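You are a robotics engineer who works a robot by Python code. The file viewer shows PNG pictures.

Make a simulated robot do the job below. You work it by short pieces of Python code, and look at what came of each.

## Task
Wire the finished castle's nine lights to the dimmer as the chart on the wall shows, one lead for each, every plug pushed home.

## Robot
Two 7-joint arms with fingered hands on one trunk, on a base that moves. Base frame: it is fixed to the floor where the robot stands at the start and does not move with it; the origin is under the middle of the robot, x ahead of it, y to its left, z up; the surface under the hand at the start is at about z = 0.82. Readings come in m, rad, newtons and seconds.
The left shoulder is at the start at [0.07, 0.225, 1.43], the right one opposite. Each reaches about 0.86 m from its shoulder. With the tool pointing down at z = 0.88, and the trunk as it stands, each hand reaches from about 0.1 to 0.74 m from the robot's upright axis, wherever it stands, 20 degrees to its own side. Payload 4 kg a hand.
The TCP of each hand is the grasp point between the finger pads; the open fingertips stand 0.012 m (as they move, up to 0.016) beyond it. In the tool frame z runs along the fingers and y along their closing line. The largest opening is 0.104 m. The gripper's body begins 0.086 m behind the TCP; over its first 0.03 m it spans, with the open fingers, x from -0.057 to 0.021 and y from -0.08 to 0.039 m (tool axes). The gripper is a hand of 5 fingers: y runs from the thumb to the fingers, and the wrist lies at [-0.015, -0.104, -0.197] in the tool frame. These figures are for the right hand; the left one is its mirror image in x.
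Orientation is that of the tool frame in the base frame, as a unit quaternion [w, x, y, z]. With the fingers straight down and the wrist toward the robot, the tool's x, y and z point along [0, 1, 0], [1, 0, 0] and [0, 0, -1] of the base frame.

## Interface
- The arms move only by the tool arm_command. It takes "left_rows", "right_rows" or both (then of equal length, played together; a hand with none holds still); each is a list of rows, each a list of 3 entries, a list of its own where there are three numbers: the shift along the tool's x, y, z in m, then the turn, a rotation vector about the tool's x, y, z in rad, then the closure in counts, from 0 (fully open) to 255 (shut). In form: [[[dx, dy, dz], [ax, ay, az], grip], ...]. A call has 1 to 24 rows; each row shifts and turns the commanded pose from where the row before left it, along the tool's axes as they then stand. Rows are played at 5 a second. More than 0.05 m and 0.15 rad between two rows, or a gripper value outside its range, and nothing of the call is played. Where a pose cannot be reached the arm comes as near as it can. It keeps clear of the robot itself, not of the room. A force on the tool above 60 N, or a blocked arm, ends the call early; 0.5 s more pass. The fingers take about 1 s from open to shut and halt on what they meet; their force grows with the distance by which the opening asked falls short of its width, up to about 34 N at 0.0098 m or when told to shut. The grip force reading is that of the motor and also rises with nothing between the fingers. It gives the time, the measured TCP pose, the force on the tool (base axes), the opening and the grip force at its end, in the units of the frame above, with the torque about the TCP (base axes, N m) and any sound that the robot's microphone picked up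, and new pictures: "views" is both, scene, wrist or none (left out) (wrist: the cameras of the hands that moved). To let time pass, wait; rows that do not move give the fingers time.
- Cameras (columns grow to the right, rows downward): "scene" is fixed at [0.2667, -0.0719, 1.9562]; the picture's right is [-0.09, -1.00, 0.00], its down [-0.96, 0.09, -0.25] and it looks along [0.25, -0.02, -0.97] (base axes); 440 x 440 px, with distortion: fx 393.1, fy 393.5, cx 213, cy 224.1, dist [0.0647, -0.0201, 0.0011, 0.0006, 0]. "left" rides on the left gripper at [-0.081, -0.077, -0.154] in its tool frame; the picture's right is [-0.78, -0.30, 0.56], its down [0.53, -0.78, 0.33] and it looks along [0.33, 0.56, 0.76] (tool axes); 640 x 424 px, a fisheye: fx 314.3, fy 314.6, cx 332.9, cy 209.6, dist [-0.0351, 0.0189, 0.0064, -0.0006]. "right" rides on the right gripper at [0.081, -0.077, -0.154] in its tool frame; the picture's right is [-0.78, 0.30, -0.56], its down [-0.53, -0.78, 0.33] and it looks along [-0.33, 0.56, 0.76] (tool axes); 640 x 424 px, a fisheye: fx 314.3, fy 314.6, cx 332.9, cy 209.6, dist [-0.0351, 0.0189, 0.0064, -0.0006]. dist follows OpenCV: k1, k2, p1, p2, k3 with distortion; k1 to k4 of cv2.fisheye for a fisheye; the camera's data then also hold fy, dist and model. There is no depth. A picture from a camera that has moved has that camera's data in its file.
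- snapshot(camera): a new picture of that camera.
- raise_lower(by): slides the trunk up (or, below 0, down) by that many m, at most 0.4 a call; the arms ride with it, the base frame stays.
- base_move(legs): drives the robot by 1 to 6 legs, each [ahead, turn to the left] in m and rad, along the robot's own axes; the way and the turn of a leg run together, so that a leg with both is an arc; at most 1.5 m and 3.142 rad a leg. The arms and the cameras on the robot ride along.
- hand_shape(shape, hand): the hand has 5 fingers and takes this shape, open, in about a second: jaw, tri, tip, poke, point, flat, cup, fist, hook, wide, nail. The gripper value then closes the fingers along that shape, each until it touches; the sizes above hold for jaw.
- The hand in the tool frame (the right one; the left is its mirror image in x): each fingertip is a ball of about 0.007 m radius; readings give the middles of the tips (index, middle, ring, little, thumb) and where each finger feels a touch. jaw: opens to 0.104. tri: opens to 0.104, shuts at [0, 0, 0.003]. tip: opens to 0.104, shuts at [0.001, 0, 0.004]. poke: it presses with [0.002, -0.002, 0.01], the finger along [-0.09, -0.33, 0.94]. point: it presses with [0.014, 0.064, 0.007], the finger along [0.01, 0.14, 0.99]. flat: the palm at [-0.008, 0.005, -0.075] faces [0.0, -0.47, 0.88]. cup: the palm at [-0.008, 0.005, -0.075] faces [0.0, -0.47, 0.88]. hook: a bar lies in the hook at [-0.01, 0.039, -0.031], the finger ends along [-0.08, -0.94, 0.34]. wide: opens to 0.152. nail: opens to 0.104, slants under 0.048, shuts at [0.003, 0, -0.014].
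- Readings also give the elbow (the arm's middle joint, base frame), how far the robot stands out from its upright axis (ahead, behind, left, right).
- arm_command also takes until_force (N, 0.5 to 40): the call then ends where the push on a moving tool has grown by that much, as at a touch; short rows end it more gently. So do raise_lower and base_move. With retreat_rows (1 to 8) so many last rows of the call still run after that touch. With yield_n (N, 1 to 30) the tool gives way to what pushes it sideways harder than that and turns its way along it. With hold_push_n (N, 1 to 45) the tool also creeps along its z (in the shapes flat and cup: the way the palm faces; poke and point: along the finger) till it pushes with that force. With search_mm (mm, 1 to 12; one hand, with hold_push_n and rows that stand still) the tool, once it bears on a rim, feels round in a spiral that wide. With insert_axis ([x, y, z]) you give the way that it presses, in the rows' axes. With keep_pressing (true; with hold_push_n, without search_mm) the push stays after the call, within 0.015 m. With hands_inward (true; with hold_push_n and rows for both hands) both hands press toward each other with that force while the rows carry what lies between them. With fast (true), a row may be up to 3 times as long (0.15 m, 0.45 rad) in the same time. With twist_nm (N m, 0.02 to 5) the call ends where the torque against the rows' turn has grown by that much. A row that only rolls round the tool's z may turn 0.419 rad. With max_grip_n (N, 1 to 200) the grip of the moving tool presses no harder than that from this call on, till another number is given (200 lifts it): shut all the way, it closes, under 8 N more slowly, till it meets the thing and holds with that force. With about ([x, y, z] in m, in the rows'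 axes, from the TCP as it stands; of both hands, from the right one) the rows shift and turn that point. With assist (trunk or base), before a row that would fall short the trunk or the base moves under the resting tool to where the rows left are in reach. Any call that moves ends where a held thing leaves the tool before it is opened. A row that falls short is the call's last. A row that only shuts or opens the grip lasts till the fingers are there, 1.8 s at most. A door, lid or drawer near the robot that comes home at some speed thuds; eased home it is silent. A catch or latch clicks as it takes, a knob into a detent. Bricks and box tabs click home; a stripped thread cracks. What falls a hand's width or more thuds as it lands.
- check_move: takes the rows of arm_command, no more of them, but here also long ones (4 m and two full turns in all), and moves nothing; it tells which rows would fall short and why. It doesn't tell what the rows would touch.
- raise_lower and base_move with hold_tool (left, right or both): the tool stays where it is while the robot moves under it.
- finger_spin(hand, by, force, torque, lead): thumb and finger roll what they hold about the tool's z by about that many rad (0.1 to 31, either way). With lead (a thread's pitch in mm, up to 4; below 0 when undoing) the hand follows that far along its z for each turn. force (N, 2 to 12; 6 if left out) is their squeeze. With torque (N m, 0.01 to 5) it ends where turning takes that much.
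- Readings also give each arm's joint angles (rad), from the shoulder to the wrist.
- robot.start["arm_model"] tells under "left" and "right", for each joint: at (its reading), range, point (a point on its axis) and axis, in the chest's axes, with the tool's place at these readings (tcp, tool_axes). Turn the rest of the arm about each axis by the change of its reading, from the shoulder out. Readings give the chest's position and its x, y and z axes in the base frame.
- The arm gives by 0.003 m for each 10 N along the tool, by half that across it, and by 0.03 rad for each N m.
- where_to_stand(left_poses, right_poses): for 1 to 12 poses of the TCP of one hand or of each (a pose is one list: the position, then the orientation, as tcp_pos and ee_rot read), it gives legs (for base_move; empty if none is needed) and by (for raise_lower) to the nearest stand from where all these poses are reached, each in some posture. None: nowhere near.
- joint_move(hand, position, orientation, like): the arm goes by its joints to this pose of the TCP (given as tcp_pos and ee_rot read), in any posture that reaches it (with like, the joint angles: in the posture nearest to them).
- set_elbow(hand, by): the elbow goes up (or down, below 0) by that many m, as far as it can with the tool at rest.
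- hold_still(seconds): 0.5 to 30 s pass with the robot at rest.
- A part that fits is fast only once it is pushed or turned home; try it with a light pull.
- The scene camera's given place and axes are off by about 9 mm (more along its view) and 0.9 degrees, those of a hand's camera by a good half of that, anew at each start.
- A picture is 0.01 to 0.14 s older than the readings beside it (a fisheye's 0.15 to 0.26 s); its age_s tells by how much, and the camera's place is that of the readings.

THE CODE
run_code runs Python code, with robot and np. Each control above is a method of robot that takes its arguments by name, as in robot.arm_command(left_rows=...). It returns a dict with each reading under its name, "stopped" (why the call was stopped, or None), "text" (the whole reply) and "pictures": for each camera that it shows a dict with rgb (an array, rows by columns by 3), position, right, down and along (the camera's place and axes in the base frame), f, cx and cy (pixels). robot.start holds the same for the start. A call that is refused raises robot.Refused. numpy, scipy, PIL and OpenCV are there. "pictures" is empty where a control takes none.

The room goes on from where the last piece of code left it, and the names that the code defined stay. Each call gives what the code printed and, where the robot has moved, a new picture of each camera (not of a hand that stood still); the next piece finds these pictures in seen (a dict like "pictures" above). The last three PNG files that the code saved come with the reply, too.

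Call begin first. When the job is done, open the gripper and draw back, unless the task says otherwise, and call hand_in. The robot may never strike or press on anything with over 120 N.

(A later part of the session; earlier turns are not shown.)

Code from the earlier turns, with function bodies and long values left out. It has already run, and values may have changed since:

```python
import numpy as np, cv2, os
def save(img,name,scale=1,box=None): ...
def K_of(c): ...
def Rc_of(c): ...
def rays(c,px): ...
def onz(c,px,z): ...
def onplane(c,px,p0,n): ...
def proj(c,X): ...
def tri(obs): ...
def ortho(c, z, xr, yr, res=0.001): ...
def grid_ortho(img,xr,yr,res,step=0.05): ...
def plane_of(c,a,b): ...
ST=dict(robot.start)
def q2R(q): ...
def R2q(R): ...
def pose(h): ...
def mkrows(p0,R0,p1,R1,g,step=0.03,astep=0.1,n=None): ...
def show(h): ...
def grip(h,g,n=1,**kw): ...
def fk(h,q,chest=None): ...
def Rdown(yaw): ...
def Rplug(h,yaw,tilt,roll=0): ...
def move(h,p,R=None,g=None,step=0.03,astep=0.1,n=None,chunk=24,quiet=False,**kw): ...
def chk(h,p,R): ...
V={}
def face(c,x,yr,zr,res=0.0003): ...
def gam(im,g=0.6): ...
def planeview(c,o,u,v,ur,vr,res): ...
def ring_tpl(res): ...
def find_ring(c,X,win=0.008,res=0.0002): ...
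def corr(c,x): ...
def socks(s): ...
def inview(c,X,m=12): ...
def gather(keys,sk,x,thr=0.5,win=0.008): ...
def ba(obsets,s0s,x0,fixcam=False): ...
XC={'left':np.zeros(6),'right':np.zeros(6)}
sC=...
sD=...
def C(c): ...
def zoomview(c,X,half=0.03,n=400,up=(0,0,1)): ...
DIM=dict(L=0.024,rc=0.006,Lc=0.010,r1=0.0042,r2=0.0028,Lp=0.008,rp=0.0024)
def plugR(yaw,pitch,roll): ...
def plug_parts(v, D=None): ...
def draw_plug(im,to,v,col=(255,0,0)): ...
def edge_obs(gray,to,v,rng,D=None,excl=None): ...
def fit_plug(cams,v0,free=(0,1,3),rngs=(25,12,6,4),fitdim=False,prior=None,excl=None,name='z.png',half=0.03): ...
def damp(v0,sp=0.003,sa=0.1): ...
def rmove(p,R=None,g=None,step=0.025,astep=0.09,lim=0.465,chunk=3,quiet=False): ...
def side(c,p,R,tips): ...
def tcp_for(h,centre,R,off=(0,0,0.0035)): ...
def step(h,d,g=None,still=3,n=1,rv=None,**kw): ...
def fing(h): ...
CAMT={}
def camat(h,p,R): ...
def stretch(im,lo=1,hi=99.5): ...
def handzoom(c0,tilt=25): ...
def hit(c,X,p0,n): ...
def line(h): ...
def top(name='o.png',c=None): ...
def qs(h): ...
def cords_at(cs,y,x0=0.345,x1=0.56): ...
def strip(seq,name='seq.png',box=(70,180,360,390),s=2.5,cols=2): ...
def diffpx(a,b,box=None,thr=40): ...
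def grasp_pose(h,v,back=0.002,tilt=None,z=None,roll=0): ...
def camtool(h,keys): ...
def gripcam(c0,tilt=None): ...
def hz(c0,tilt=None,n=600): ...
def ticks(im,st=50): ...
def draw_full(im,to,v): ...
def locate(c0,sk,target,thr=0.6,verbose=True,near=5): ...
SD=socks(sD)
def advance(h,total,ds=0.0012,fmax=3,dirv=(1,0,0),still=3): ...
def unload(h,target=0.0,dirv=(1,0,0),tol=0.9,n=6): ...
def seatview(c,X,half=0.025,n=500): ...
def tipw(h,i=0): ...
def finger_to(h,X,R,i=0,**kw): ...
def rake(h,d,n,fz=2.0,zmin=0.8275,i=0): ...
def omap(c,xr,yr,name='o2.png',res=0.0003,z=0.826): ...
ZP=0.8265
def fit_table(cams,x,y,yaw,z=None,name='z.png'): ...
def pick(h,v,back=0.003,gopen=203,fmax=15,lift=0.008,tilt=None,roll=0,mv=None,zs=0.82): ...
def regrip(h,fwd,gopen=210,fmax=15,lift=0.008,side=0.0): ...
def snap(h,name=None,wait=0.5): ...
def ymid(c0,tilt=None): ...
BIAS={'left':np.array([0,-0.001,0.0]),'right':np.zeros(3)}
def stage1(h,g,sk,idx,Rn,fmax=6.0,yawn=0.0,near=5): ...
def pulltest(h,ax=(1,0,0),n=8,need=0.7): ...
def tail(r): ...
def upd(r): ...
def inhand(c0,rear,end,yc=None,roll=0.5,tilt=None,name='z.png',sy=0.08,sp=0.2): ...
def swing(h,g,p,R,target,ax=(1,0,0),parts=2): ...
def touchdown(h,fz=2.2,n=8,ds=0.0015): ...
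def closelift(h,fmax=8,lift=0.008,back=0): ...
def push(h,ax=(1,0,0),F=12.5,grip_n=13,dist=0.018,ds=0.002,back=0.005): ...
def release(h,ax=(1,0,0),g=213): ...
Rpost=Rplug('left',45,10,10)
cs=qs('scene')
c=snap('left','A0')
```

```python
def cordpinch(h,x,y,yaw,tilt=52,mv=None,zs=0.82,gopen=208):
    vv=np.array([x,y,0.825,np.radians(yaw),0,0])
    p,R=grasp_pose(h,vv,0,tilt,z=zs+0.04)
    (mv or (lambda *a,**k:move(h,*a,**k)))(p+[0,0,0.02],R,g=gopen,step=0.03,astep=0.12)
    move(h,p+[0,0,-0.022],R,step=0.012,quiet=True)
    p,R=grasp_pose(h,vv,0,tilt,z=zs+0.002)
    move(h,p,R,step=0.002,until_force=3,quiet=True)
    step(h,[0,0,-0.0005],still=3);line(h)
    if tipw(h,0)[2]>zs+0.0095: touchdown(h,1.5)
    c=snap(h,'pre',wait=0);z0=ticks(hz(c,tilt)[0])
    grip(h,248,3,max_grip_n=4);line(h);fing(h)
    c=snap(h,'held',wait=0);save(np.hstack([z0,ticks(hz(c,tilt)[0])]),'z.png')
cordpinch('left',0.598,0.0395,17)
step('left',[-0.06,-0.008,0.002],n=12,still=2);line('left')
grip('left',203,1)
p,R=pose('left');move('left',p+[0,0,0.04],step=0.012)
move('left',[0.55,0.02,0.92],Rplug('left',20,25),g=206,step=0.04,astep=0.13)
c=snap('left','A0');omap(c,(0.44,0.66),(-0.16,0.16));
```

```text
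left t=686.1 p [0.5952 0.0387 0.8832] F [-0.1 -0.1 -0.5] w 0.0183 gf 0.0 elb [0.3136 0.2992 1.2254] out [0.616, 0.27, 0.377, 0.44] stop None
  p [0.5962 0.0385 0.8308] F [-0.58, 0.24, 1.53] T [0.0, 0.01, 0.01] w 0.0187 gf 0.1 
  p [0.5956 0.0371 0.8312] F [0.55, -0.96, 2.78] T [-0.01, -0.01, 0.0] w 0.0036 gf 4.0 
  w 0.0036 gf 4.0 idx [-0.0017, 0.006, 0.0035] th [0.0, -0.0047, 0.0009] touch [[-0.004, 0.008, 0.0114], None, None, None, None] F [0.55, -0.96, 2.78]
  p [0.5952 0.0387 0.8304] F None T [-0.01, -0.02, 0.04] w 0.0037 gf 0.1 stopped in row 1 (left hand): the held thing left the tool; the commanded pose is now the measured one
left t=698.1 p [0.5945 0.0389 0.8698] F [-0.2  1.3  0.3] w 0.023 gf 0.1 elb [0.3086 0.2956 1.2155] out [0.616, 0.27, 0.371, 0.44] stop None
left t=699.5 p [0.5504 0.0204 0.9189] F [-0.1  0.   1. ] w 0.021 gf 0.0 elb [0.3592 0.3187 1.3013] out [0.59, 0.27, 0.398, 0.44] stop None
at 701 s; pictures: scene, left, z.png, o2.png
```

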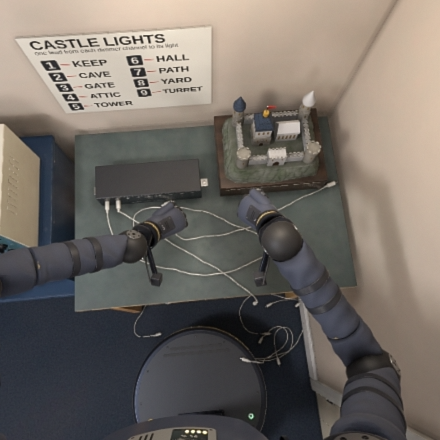

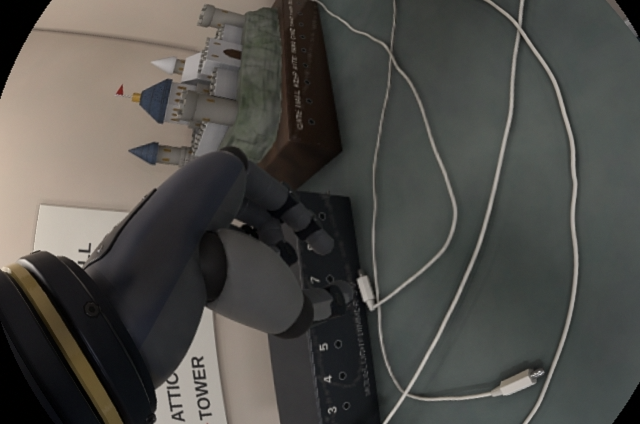

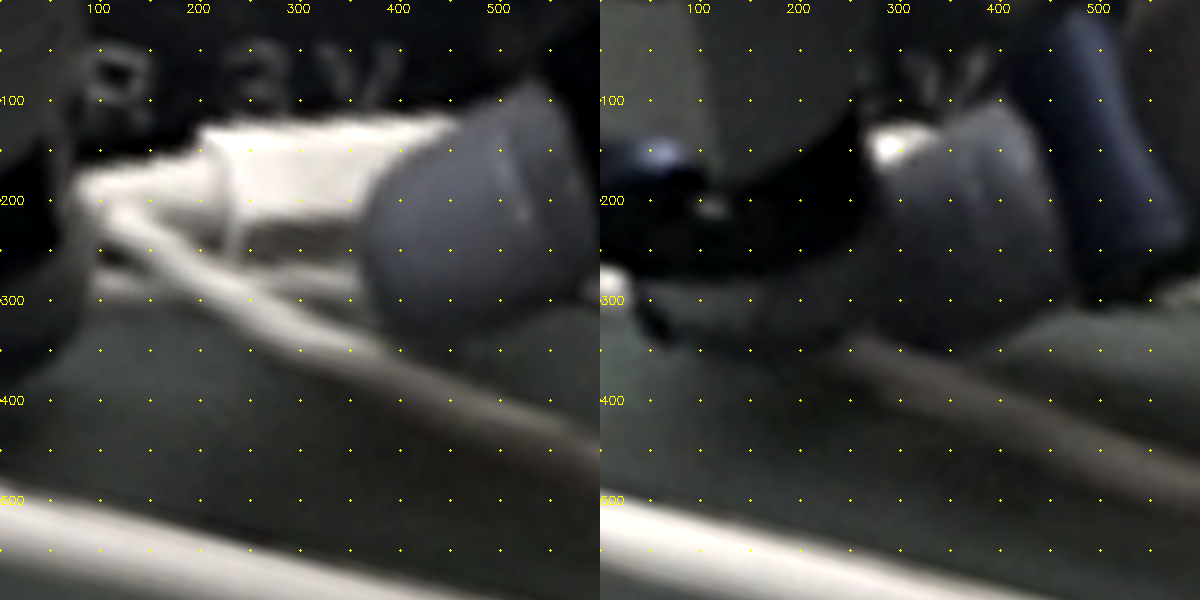

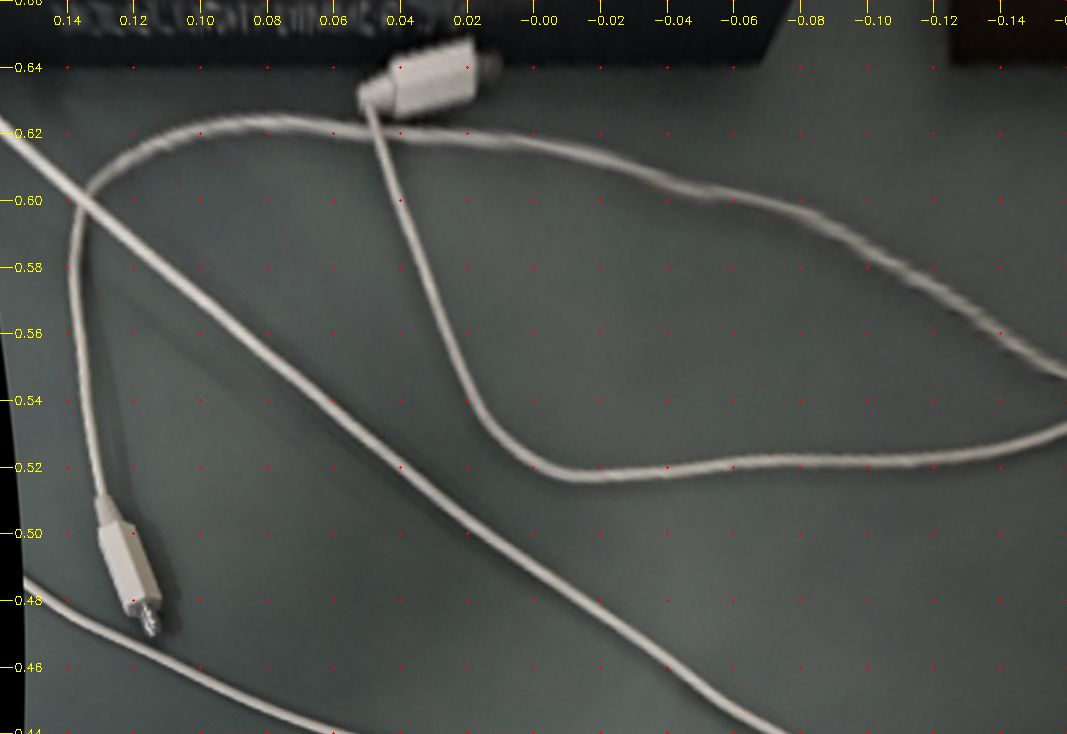

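```python
def slide(h,d,n,fz=2.5,rv=None):
    """slide with the closed tips pressing on the table"""
    d=np.array(d,float);p0=pose(h)[0]
    for k in range(n+3):
        left=d-(pose(h)[0]-p0);left[2]=0
        if np.linalg.norm(left)<0.004: break
        dd=left*min(1,np.linalg.norm(d)/n/np.linalg.norm(left))
        F=ST.get(h+'_mean force',[0,0,0])
        dd[2]=float(np.clip((F[2]-fz)/2.7*0.001,-0.001,0.001))
        step(h,dd,n=3,still=2,rv=None if rv is None else np.array(rv)/n);line(h)
        if ST['short']: break
cordpinch('left',0.597,0.039,17,tilt=45)
grip('left',255,2,max_grip_n=3)
slide('left',[-0.06,-0.008,0],4)
grip('left',203,1)
p,R=pose('left');move('left',p+[0,0,0.04],step=0.012)
move('left',[0.55,0.02,0.92],Rplug('left',20,25),g=206,step=0.04,astep=0.13)
c=snap('left','A0');omap(c,(0.44,0.66),(-0.16,0.16));
```

```text
left t=704.6 p [0.5945 0.0381 0.8834] F [-1.  -0.6 -0.5] w 0.0179 gf 0.1 elb [0.3191 0.3056 1.2328] out [0.615, 0.27, 0.383, 0.441] stop None
  p [0.595  0.0373 0.8304] F [0.2, -0.07, 2.26] T [-0.03, -0.01, 0.01] w 0.0198 gf 3.7 
  p [0.5936 0.0375 0.8304] F [0.17, -0.49, 2.59] T [-0.03, 0.03, 0.0] w 0.0131 gf 3.7 
  w 0.0131 gf 3.7 idx [-0.0017, 0.0095, 0.0035] th [-0.0008, -0.0082, 0.0022] touch [[-0.0038, 0.0104, 0.0112], None, None, None, [-0.0033, -0.0109, 0.0115]] F [0.17, -0.49, 2.59]
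  p [0.5801 0.035  0.8312] F [0.1, -0.13, 1.21] T [0.0, -0.05, 0.01] w 0.0073 gf 2.6 
  p [0.5657 0.0339 0.8314] F [0.73, 0.61, 2.5] T [-0.04, -0.04, -0.05] w 0.0073 gf 2.7 
  p [0.551  0.033  0.8302] F [0.58, 0.12, 2.58] T [-0.04, -0.05, 0.01] w 0.0073 gf 3.2 
  p [0.5346 0.0283 0.831 ] F [0.32, -0.31, 1.09] T [0.0, -0.01, -0.03] w 0.0073 gf 3.5 
left t=726.3 p [0.5353 0.0288 0.8699] F [-0.2 -0.3 -0.2] w 0.0232 gf 0.0 elb [0.2919 0.3215 1.2109] out [0.561, 0.27, 0.398, 0.441] stop None
left t=727.6 p [0.5495 0.0204 0.9197] F [-0.3  0.4 -0.2] w 0.0211 gf 0.0 elb [0.3496 0.3261 1.2893] out [0.589, 0.27, 0.403, 0.441] stop None
at 729 s; pictures: scene, z.png, o2.png
```

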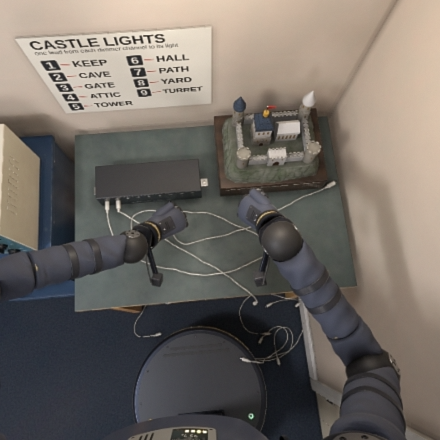

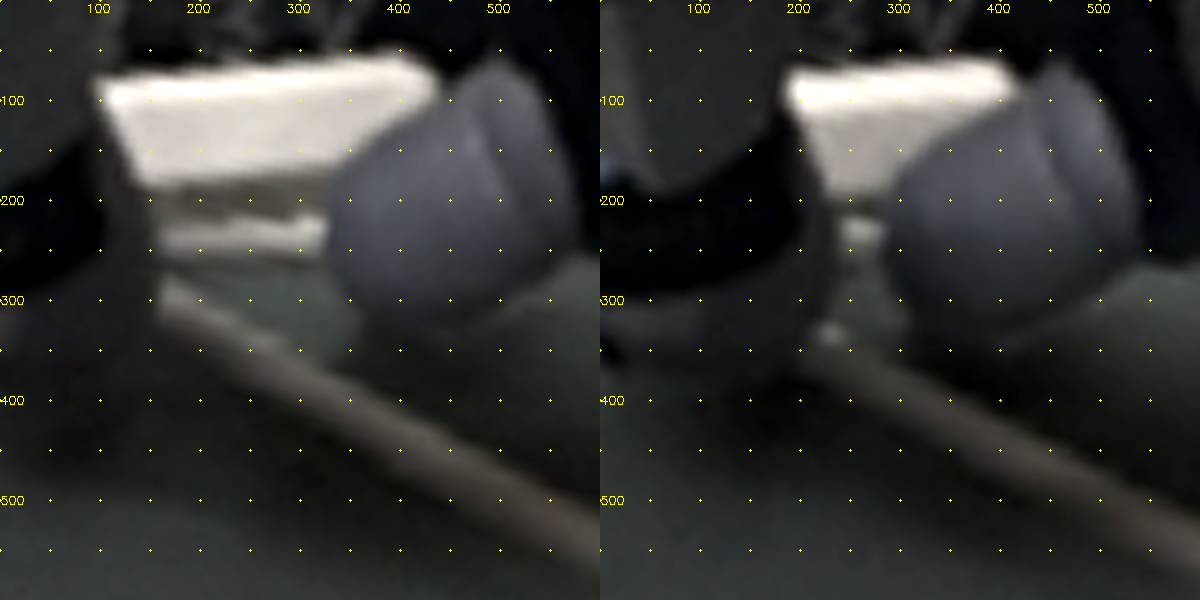

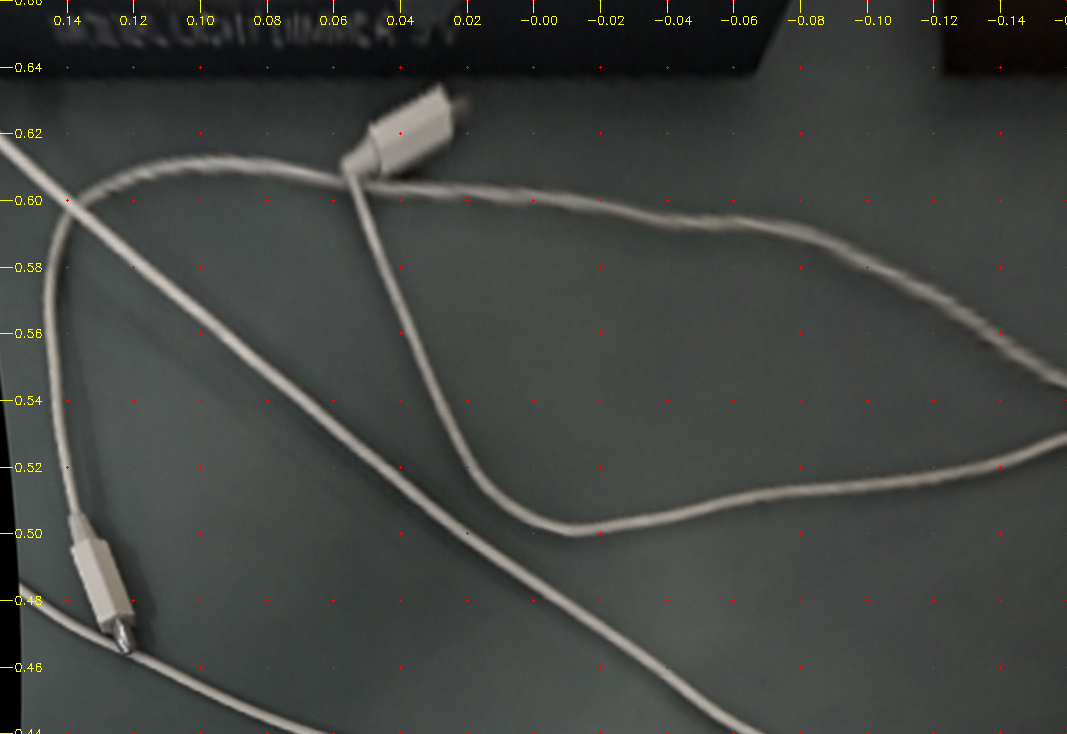

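```python
def groove(h,x,y,yaw,tilt=35,mv=None,zs=0.82):
    vv=np.array([x,y,0.825,np.radians(yaw),0,0])
    p,R=grasp_pose(h,vv,0,tilt,z=zs+0.04)
    (mv or (lambda *a,**k:move(h,*a,**k)))(p+[0,0,0.01],R,g=236,step=0.03,astep=0.12)
    grip(h,255,3,max_grip_n=3);fing(h)
    move(h,p+[0,0,-0.022],R,step=0.012,quiet=True)
    p,R=grasp_pose(h,vv,0,tilt,z=zs+0.002)
    move(h,p,R,step=0.002,until_force=3,quiet=True)
    step(h,[0,0,-0.0005],still=3);line(h)
    if ST[h+'_mean force'][2]<1.5: touchdown(h,1.5,ds=0.001)
    fing(h);c=snap(h,'pre',wait=0);return ticks(hz(c,tilt)[0])
z0=groove('left',0.583,0.0455,20)
slide('left',[-0.04,-0.035,0],4,rv=[0,0,0.3])
c=snap('left','held',wait=0);save(np.hstack([z0,ticks(hz(c,35)[0])]),'z.png')
p,R=pose('left');move('left',p+[0,0,0.04],step=0.012,g=206)
move('left',[0.55,0.02,0.92],Rplug('left',20,25),g=206,step=0.04,astep=0.13)
c=snap('left','A0');omap(c,(0.44,0.66),(-0.16,0.16));
```

```text
left t=732.6 p [0.5823 0.0437 0.8736] F [-0.1 -0.6 -0.6] w 0.0094 gf 0.1 elb [0.3206 0.314  1.2352] out [0.611, 0.27, 0.391, 0.441] stop None
  w 0.0 gf 2.9 idx [-0.0015, 0.0063, 0.0036] th [-0.0003, -0.0052, 0.0033] touch None F [0.03, -0.12, 0.04]
  p [0.5801 0.0437 0.8325] F [0.0, 0.24, 0.97] T [0.0, -0.03, 0.02] w 0.0 gf 3.7 
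  p [0.58   0.0435 0.8323] F [0.53, 0.36, 3.08] T [0.0, 0.01, 0.0] w 0.0 gf 2.6 
  tips [0.5821 0.0377 0.8281] [0.5798 0.049  0.8295] None
  w 0.0 gf 2.6 idx [-0.0024, 0.0062, 0.0034] th [-0.0003, -0.0052, 0.0033] touch None F [0.53, 0.36, 3.08]
  p [0.5717 0.0366 0.8326] F [1.37, 1.3, 4.52] T [-0.02, -0.04, 0.04] w 0.0 gf 3.4 
  p [0.5618 0.027  0.8327] F [1.17, 0.95, 3.18] T [-0.02, 0.0, 0.01] w 0.0 gf 2.8 
  p [0.5516 0.0187 0.8325] F [0.64, 0.8, 2.42] T [0.0, -0.02, -0.01] w 0.0 gf 2.9 
  p [0.5415 0.0085 0.8345] F [0.19, 0.21, 2.19] T [-0.03, -0.08, 0.03] w 0.0 gf 2.7 
left t=747.9 p [0.5409 0.0095 0.8724] F [0.4 0.1 0. ] w 0.0179 gf 0.1 elb [0.2928 0.2826 1.1925] out [0.574, 0.27, 0.351, 0.441] stop None
left t=749.2 p [0.5504 0.0196 0.9204] F [ 0.   0.5 -0.1] w 0.0179 gf 0.1 elb [0.329  0.3374 1.2626] out [0.591, 0.27, 0.41, 0.441] stop None
at 751 s; pictures: scene, z.png, o2.png
```

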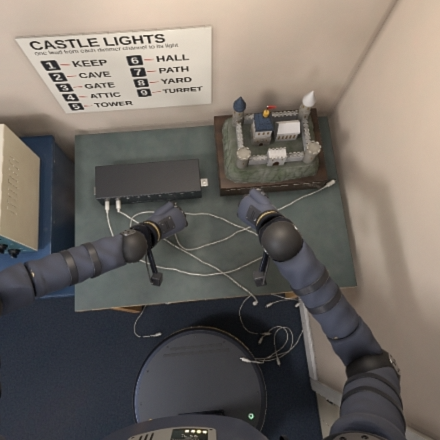

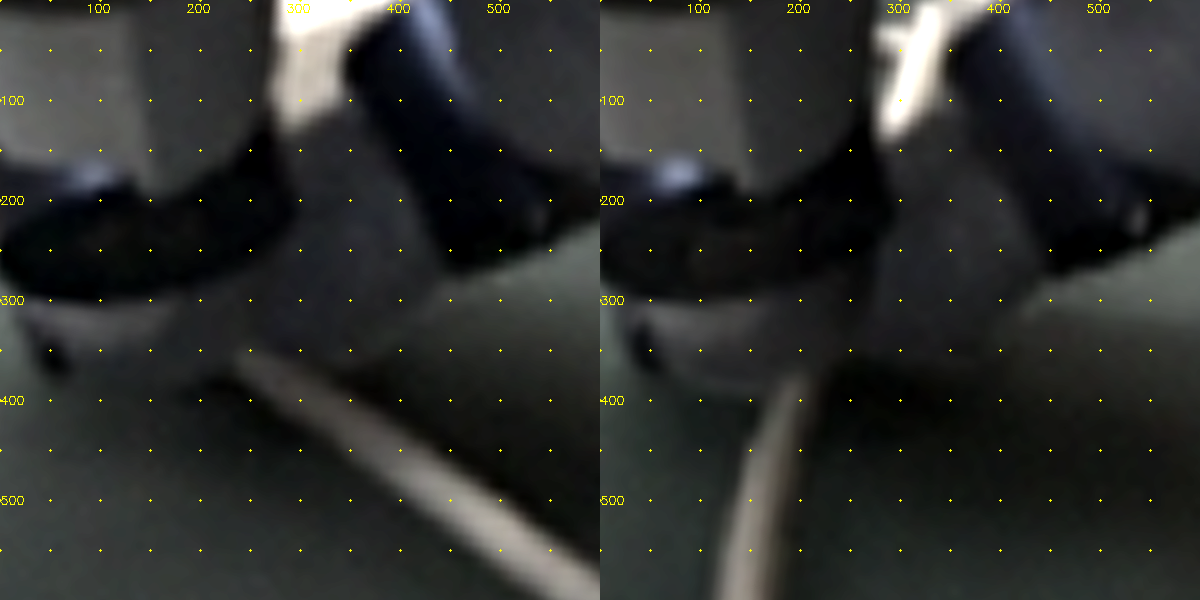

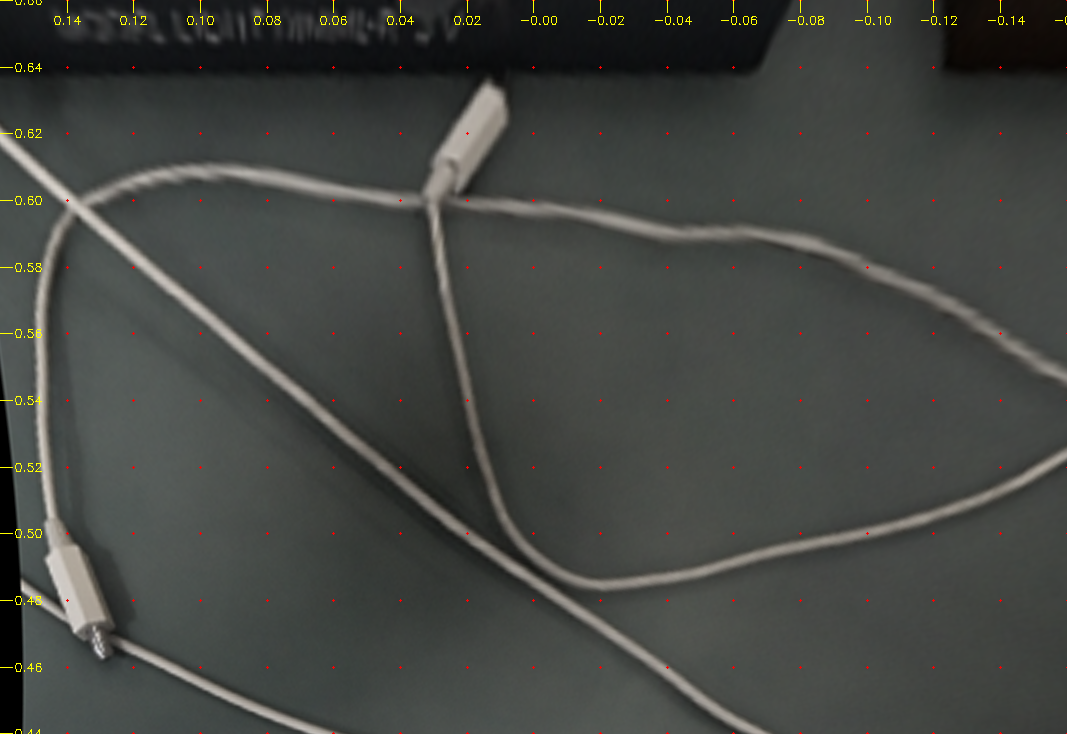

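```python
def pick(h,v,back=0.002,gopen=206,fmax=8,lift=0.008,mv=None,zs=0.82,retreat=0,tilt=None):
    mv=mv or (lambda *a,**k:move(h,*a,**k))
    p,R=grasp_pose(h,v,back,tilt,z=zs+0.035)
    mv(p+[0,0,0.02],R,g=gopen)
    if ST['short'] or ST['stopped']: return False
    move(h,p+[0,0,-0.012],R,step=0.012,quiet=True,until_force=4)
    if ST['short'] or ST['stopped']: show(h);return False
    p,R=grasp_pose(h,v,back,tilt,z=zs+0.0105)
    move(h,p,R,step=0.003,until_force=4,quiet=True)
    touchdown(h,2.0,ds=0.0012)
    if max(tipw(h,0)[2],tipw(h,4)[2])>zs+0.0098 or ST['short']:
        c=snap(h,'pre',wait=0);save(ticks(hz(c)[0]),'z.png');print('too high, not closing');return False
    closelift(h,fmax,lift,retreat)
    return ST[h+'_grip_width']>0.004
vA=fit_table(['A0'],0.620,0.018,-31,name='f.png')
v2=vA.copy();v2[3]=np.radians(-25)
pick('left',v2,retreat=0.006)
```

```text
plug [0.6175 0.0191 0.8265] [-33.2   0.    0. ] n [42] med 0.47
left t=755.8 p [0.6122 0.021  0.8777] F [ 0.  -0.4  0.4] w 0.0179 gf 0.1 elb [0.3063 0.2794 1.2065] out [0.636, 0.27, 0.342, 0.44] stop None
!! left hand out of reach, approached as far as the arm can: row 3 (row 3: the arm is stretched; short by 0.006 m and 0.0 rad)
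left t=757.5 p [0.6138 0.0215 0.8506] F [ 0.1 -0.6  0.6] w 0.0179 gf 0.1 elb [0.3011 0.2069 1.197 ] out [0.637, 0.27, 0.308, 0.441] stop None
at 758 s; pictures: scene, left, f.png
```

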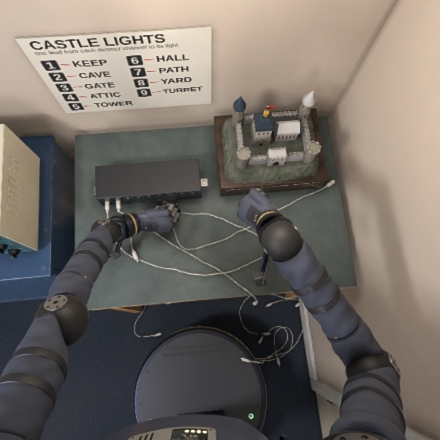

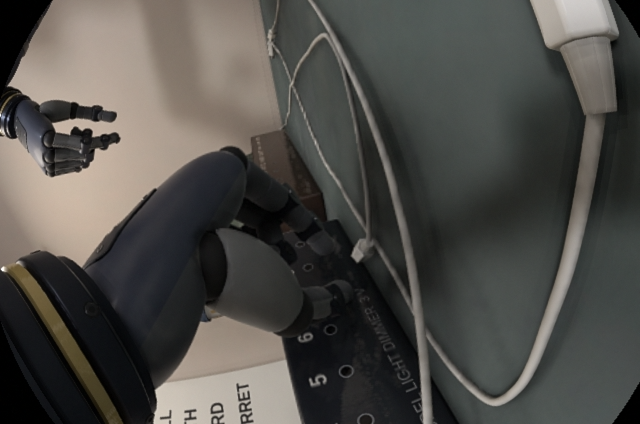

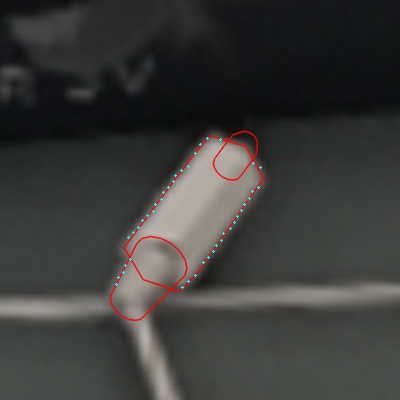

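```python
r=upd(robot.raise_lower(by=-0.08,hold_tool='left'));show('left');show('right')
pick('left',v2,retreat=0.006)
```

```text
left t=762.4 p [0.6136 0.0222 0.8516] F [-0.1  0.6 -0.9] w 0.0179 gf 0.1 elb [0.3181 0.3335 1.1575] out [0.637, 0.27, 0.4, 0.44] stop None
right t=762.4 p [ 0.5195 -0.2191  0.9803] F [0.4 1.3 0.1] w 0.0283 gf 0.1 elb [ 0.1584 -0.3662  1.0655] out [0.637, 0.27, 0.4, 0.44] stop None
left t=763.3 p [0.6129 0.0215 0.876 ] F [ 0.1  0.3 -0.3] w 0.0179 gf 0.0 elb [0.3237 0.3458 1.1746] out [0.636, 0.27, 0.419, 0.44] stop None
  p [0.6134 0.0206 0.8304] F [-0.08, -0.11, -0.24] T [-0.03, -0.01, -0.03] w 0.0179 gf 0.1 
  p [0.6136 0.0204 0.8291] F [-0.05, 0.0, 1.6] T [0.03, -0.04, 0.0] w 0.0189 gf 0.1 
  p [0.6132 0.0199 0.8289] F [-0.04, 0.02, 2.84] T [0.0, -0.01, 0.02] w 0.0186 gf 2.2 
  tips [0.6094 0.0063 0.8275] [0.6216 0.0331 0.8277] [[-0.0033, 0.0154, 0.0121], None, None, None, [-0.0034, -0.0189, 0.0119]]
  p [0.6122 0.0185 0.83  ] F [-0.41, -0.9, 4.65] T [-0.11, -0.01, -0.01] w 0.0124 gf 8.0 
  p [0.6065 0.0214 0.8349] F [-0.05, -0.03, 0.03] T [0.04, -0.04, -0.02] w 0.0096 gf 3.2 
  w 0.0096 gf 3.2 idx [-0.0018, 0.01, 0.0047] th [-0.0008, -0.0092, 0.002] touch [[-0.0007, 0.0072, 0.0043], None, None, None, [-0.0024, -0.0034, 0.0021]] F [-0.05, -0.03, 0.03]
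at 775 s; pictures: scene, right, left, z.png
```

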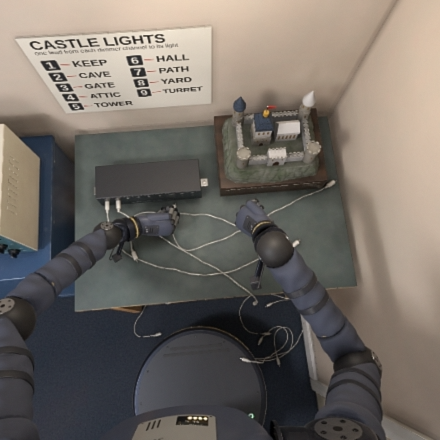

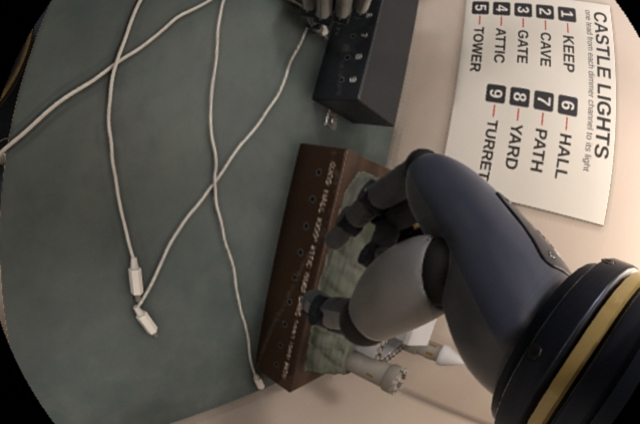

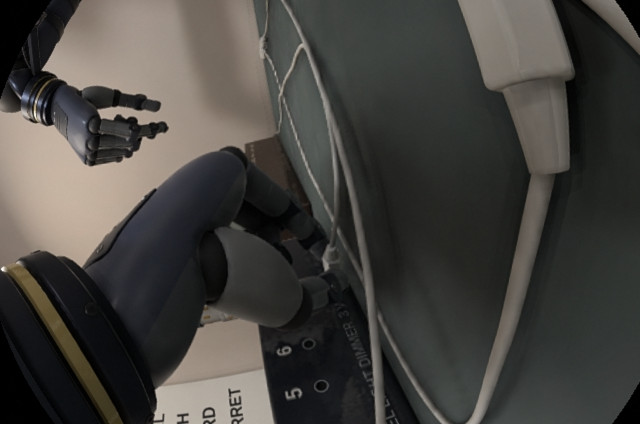

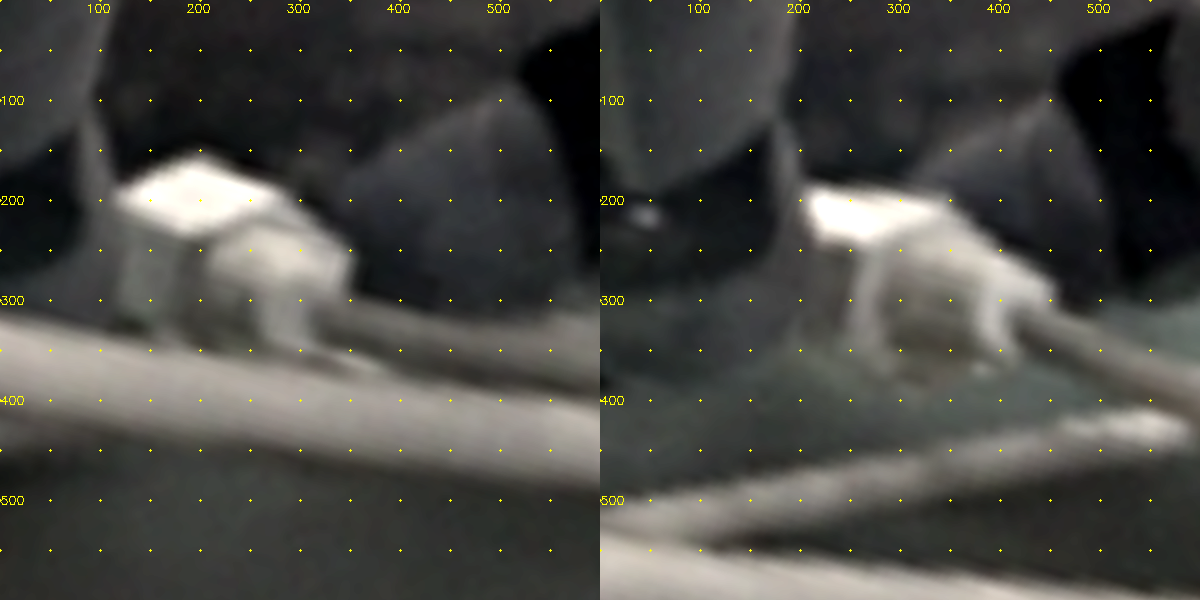

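```python
move('left',[0.602,0.03,0.872],step=0.012)
move('left',[0.605,SD[2][1]-0.001,0.868],Rplug('left',0,55),step=0.015,astep=0.08)
c=snap('left','held');fing('left');save(ticks(hz(c)[0]),'z.png')
```

```text
left t=778.8 p [0.6028 0.0292 0.8748] F [ 0.6  0.5 -0.3] w 0.0104 gf 3.8 elb [0.3159 0.3579 1.1715] out [0.622, 0.27, 0.429, 0.44] stop None
left t=781.1 p [0.6053 0.1399 0.8655] F [-0.2 -0.3 -0.7] w 0.0103 gf 4.1 elb [0.2429 0.4172 1.1443] out [0.62, 0.27, 0.49, 0.44] stop None
  w 0.0102 gf 3.5 idx [-0.0018, 0.01, 0.0047] th [-0.0003, -0.0107, 0.0023] touch [[-0.0008, 0.0084, 0.0033], None, None, None, [-0.0013, -0.0036, 0.0035]] F [-0.11, -0.08, -0.19]
at 782 s; pictures: scene, left, z.png
```

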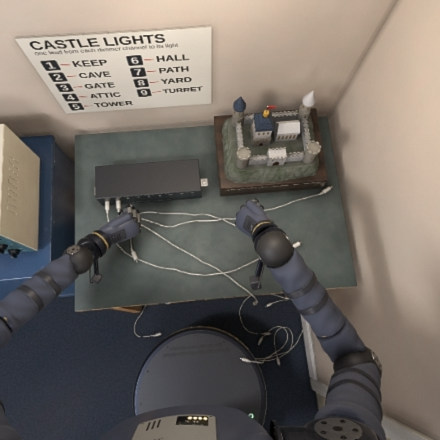

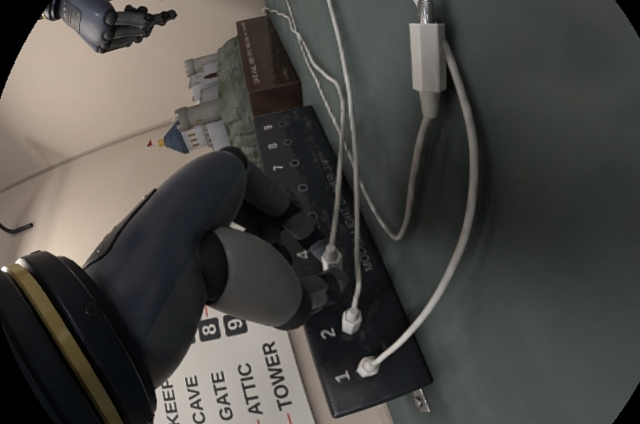

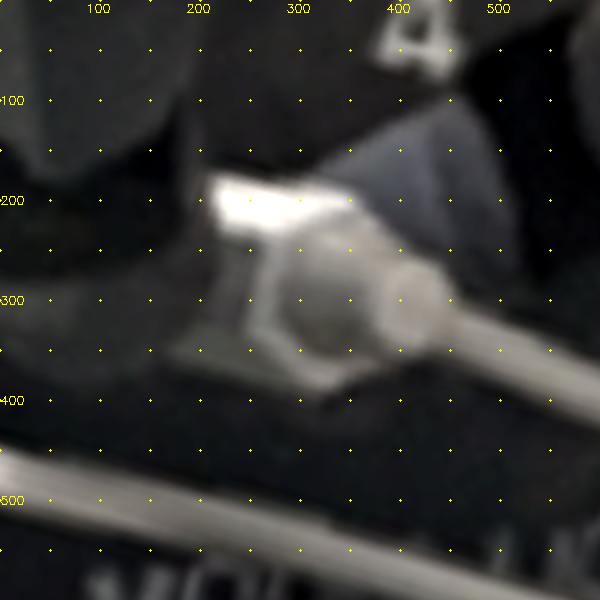

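```python
def insert(h,rear,end,sk,idx,Rn,yawn=0.0,roll=0.5,near=5):
    ax=np.array([np.cos(yawn),np.sin(yawn),0])
    g=inhand(V['held'],rear,end,name='f.png',sy=0.12,roll=roll)
    res=stage1(h,g,sk,idx,Rn,fmax=1.2,yawn=yawn,near=near)
    if res!='force': return False
    ok=push(h,ax);print('snap:',ok);fing(h)
    c=snap(h,'s3',wait=0);save(np.hstack([ticks(hz(V['s2'])[0]),ticks(hz(c)[0])]),'z.png')
    p,R=locate(c,sk,idx,near=near);print('TCP - socket',(p-sk[idx])*1000)
    return ok
ok=insert('left',(330,292),(412,305),SD,2,Rplug('left',0,55))
if ok: print('pull held',release('left'))
```

```text
centre [ 5.4 -1.  -2.8] yaw,pitch [-0.1 -2.4] pin [24.9 -1.1 -3.7] axis above tips 0.2, centre ahead of tips 3.2
  rings [(5, 0.71), (6, 0.73), (7, 0.67), (8, 0.63)] shift [0.106  0.0407 0.1609] res 1.0
  err mm [ 1.617   0.3993 -0.1835]
  p [0.6121 0.1422 0.8649] F [-0.41, 0.04, -0.07] T [-0.01, -0.03, 0.0] w 0.0104 gf 3.7 
  p [0.6143 0.1427 0.864 ] F [0.14, -0.31, -0.04] T [0.0, -0.01, 0.0] w 0.0104 gf 3.9 
  p [0.6143 0.1425 0.8636] F [-1.0, 0.29, 0.14] T [0.02, -0.02, 0.0] w 0.0102 gf 3.4 
  p [0.6167 0.1424 0.8652] F [-1.28, 0.09, -0.06] T [-0.02, 0.02, 0.0] w 0.0102 gf 3.3 
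  rings [(5, 0.69), (6, 0.82), (7, 0.67), (8, 0.63)] shift [0.7249 0.3673 0.0843] res 0.7
force TCP past first-touch position (mm) [ 1.9926  0.1385 -0.5103]
left t=796.0 p [0.6303 0.1403 0.869 ] F [-3.4 -1.3  6.2] w 0.009 gf 5.2 elb [0.2548 0.4034 1.143 ] out [0.644, 0.27, 0.477, 0.441] stop None
  p [0.6303 0.1404 0.869 ] F [-3.38, -1.08, 6.67] T [-0.03, 0.02, -0.04] w 0.009 gf 4.9 
snap: False
  w 0.009 gf 4.9 idx [-0.0018, 0.0055, 0.0025] th [0.0006, -0.006, -0.0002] touch [[-0.0033, 0.004, 0.0035], None, None, None, [-0.0003, -0.0027, 0.0042]] F [-3.38, -1.08, 6.67]
  rings [(5, 0.7), (6, 0.63), (7, 0.68), (8, 0.62)] shift [-0.0308 -0.7576 -0.2969] res 1.1
TCP - socket [-9.9138 -1.329   7.4476]
at 797 s; pictures: scene, left, f.png, z.png
```

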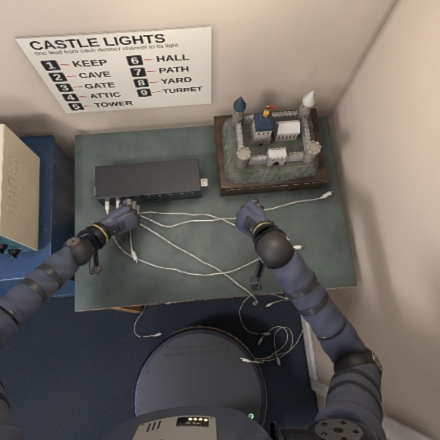

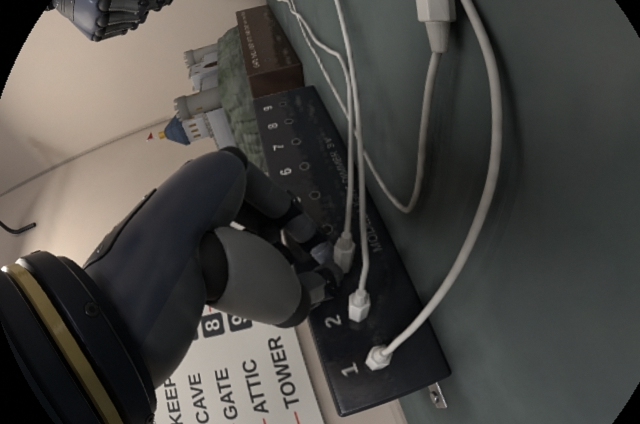

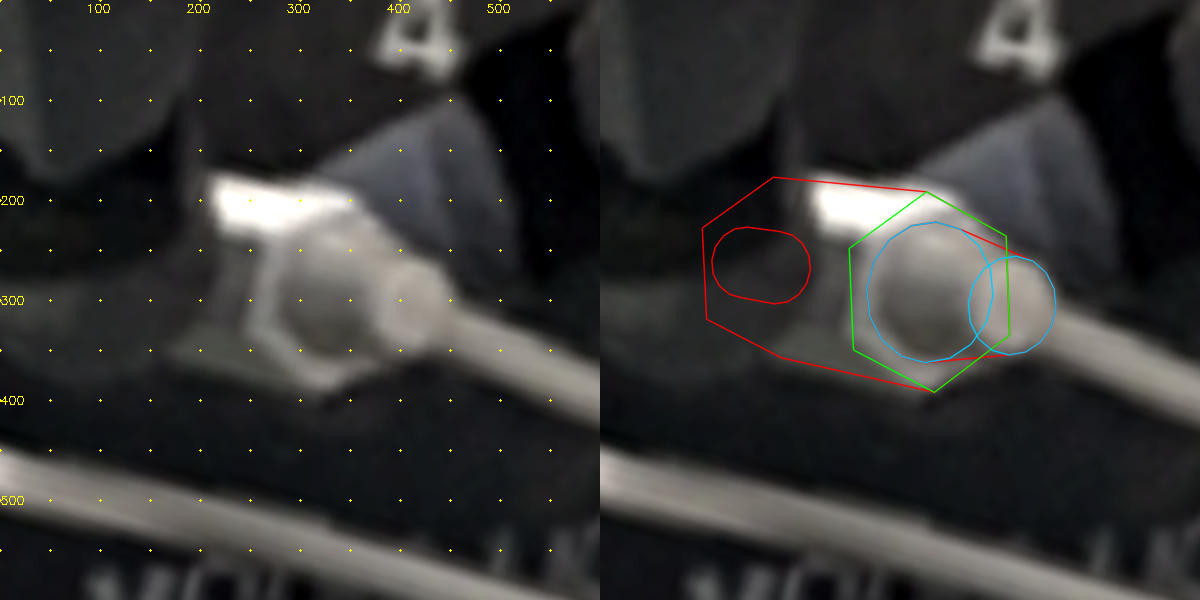

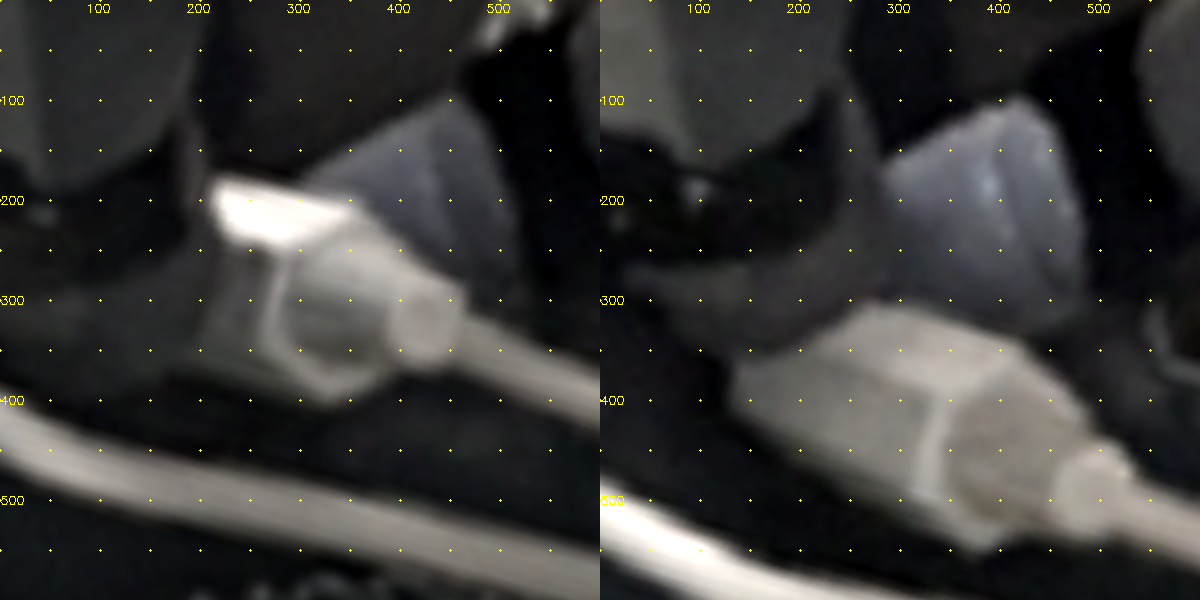

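```python
import inspect
print(DIM,XC,CAMT,BIAS,ZP,sD,sC)
c=snap('left'); save(c['rgb'],'a.png',2)
```

```text
{'L': 0.023, 'rc': 0.006, 'Lc': 0.0105, 'r1': 0.0042, 'r2': 0.0028, 'Lp': 0.008, 'rp': 0.0024} {'left': array([0.002 , 0.0039, 0.0001, 0.0046, 0.0057, 0.0036]), 'right': array([0., 0., 0., 0., 0., 0.])} {'left': (array([-0.0812, -0.0769, -0.1543]), array([[-0.7759,  0.5353,  0.3337],
       [-0.2967, -0.7765,  0.5558],
       [ 0.5567,  0.3323,  0.7614]])), 'right': (array([ 0.0818, -0.076 , -0.1531]), array([[-0.7758, -0.5344, -0.3355],
       [ 0.2948, -0.7771,  0.556 ],
       [-0.5579,  0.3324,  0.7604]]))} {'left': array([ 0.   , -0.001,  0.   ]), 'right': array([0., 0., 0.])} 0.8265 [0.6397 0.0798 0.8613 0.002  0.031 ] [ 0.643  -0.2828  0.8622 -0.0005  0.0314]
at 801 s; pictures: scene, a.png
```

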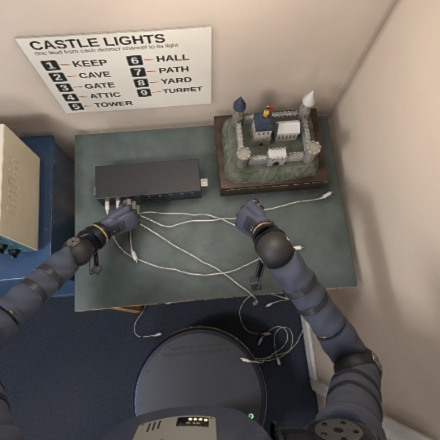

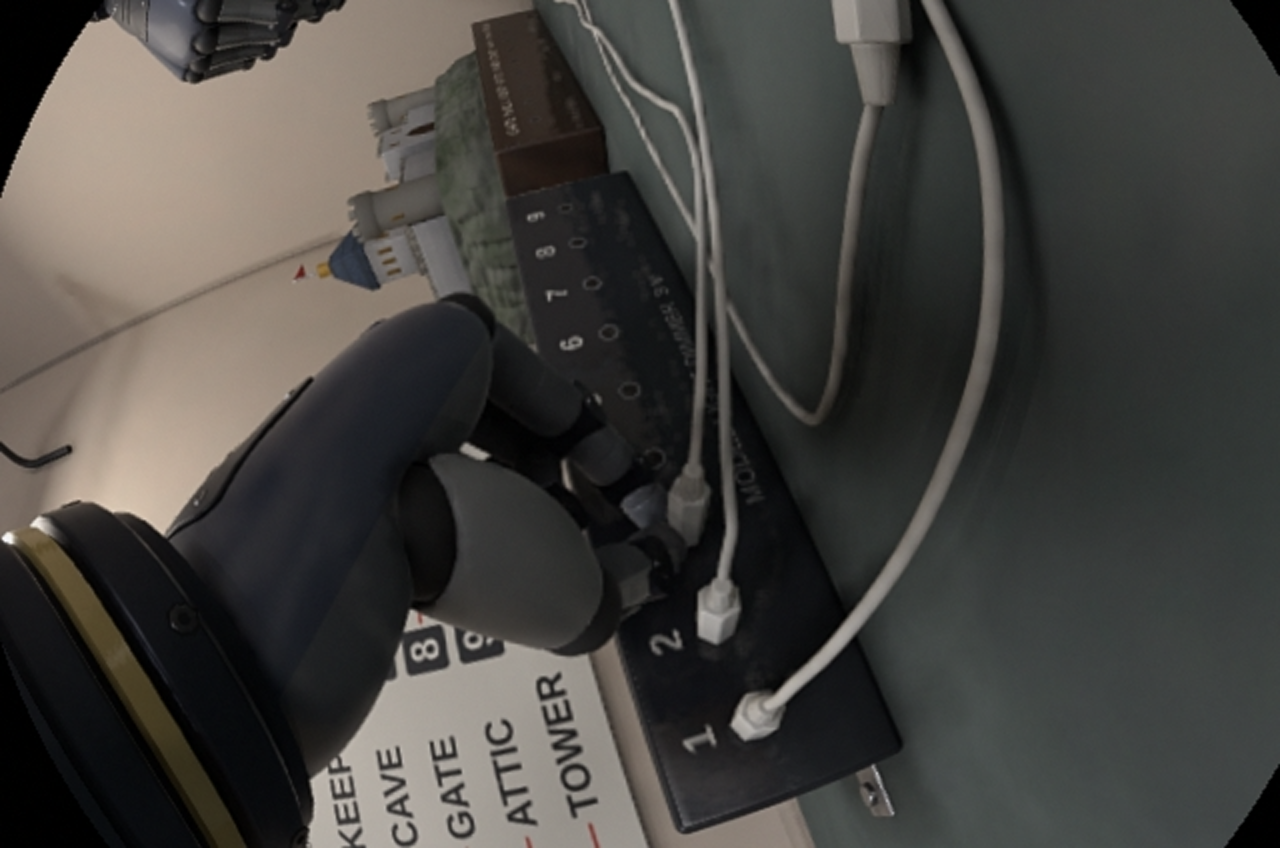

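```python
h='left'
c0=snap(h,wait=0); a=seatview(c0,SD[2])
step(h,[-0.001,0,0.003],n=2,still=3);line(h)
step(h,[-0.001,0,0.002],n=2,still=3);line(h);fing(h)
c=snap(h,wait=0); b=seatview(c,SD[2])
save(np.vstack([a,b]),'a.png')
```

```text
  p [0.6291 0.142  0.871 ] F [-1.6, -1.57, 2.47] T [0.0, 0.0, 0.01] w 0.0081 gf 4.6 
  p [0.6281 0.1418 0.87  ] F [0.33, -1.86, 2.44] T [-0.01, 0.02, 0.02] w 0.0077 gf 5.0 
  w 0.0077 gf 5.0 idx [-0.0017, 0.0068, 0.0025] th [0.0011, -0.0059, 0.0008] touch [[-0.0028, 0.0043, 0.0037], None, None, None, None] F [0.33, -1.86, 2.44]
at 807 s; pictures: scene, a.png
```

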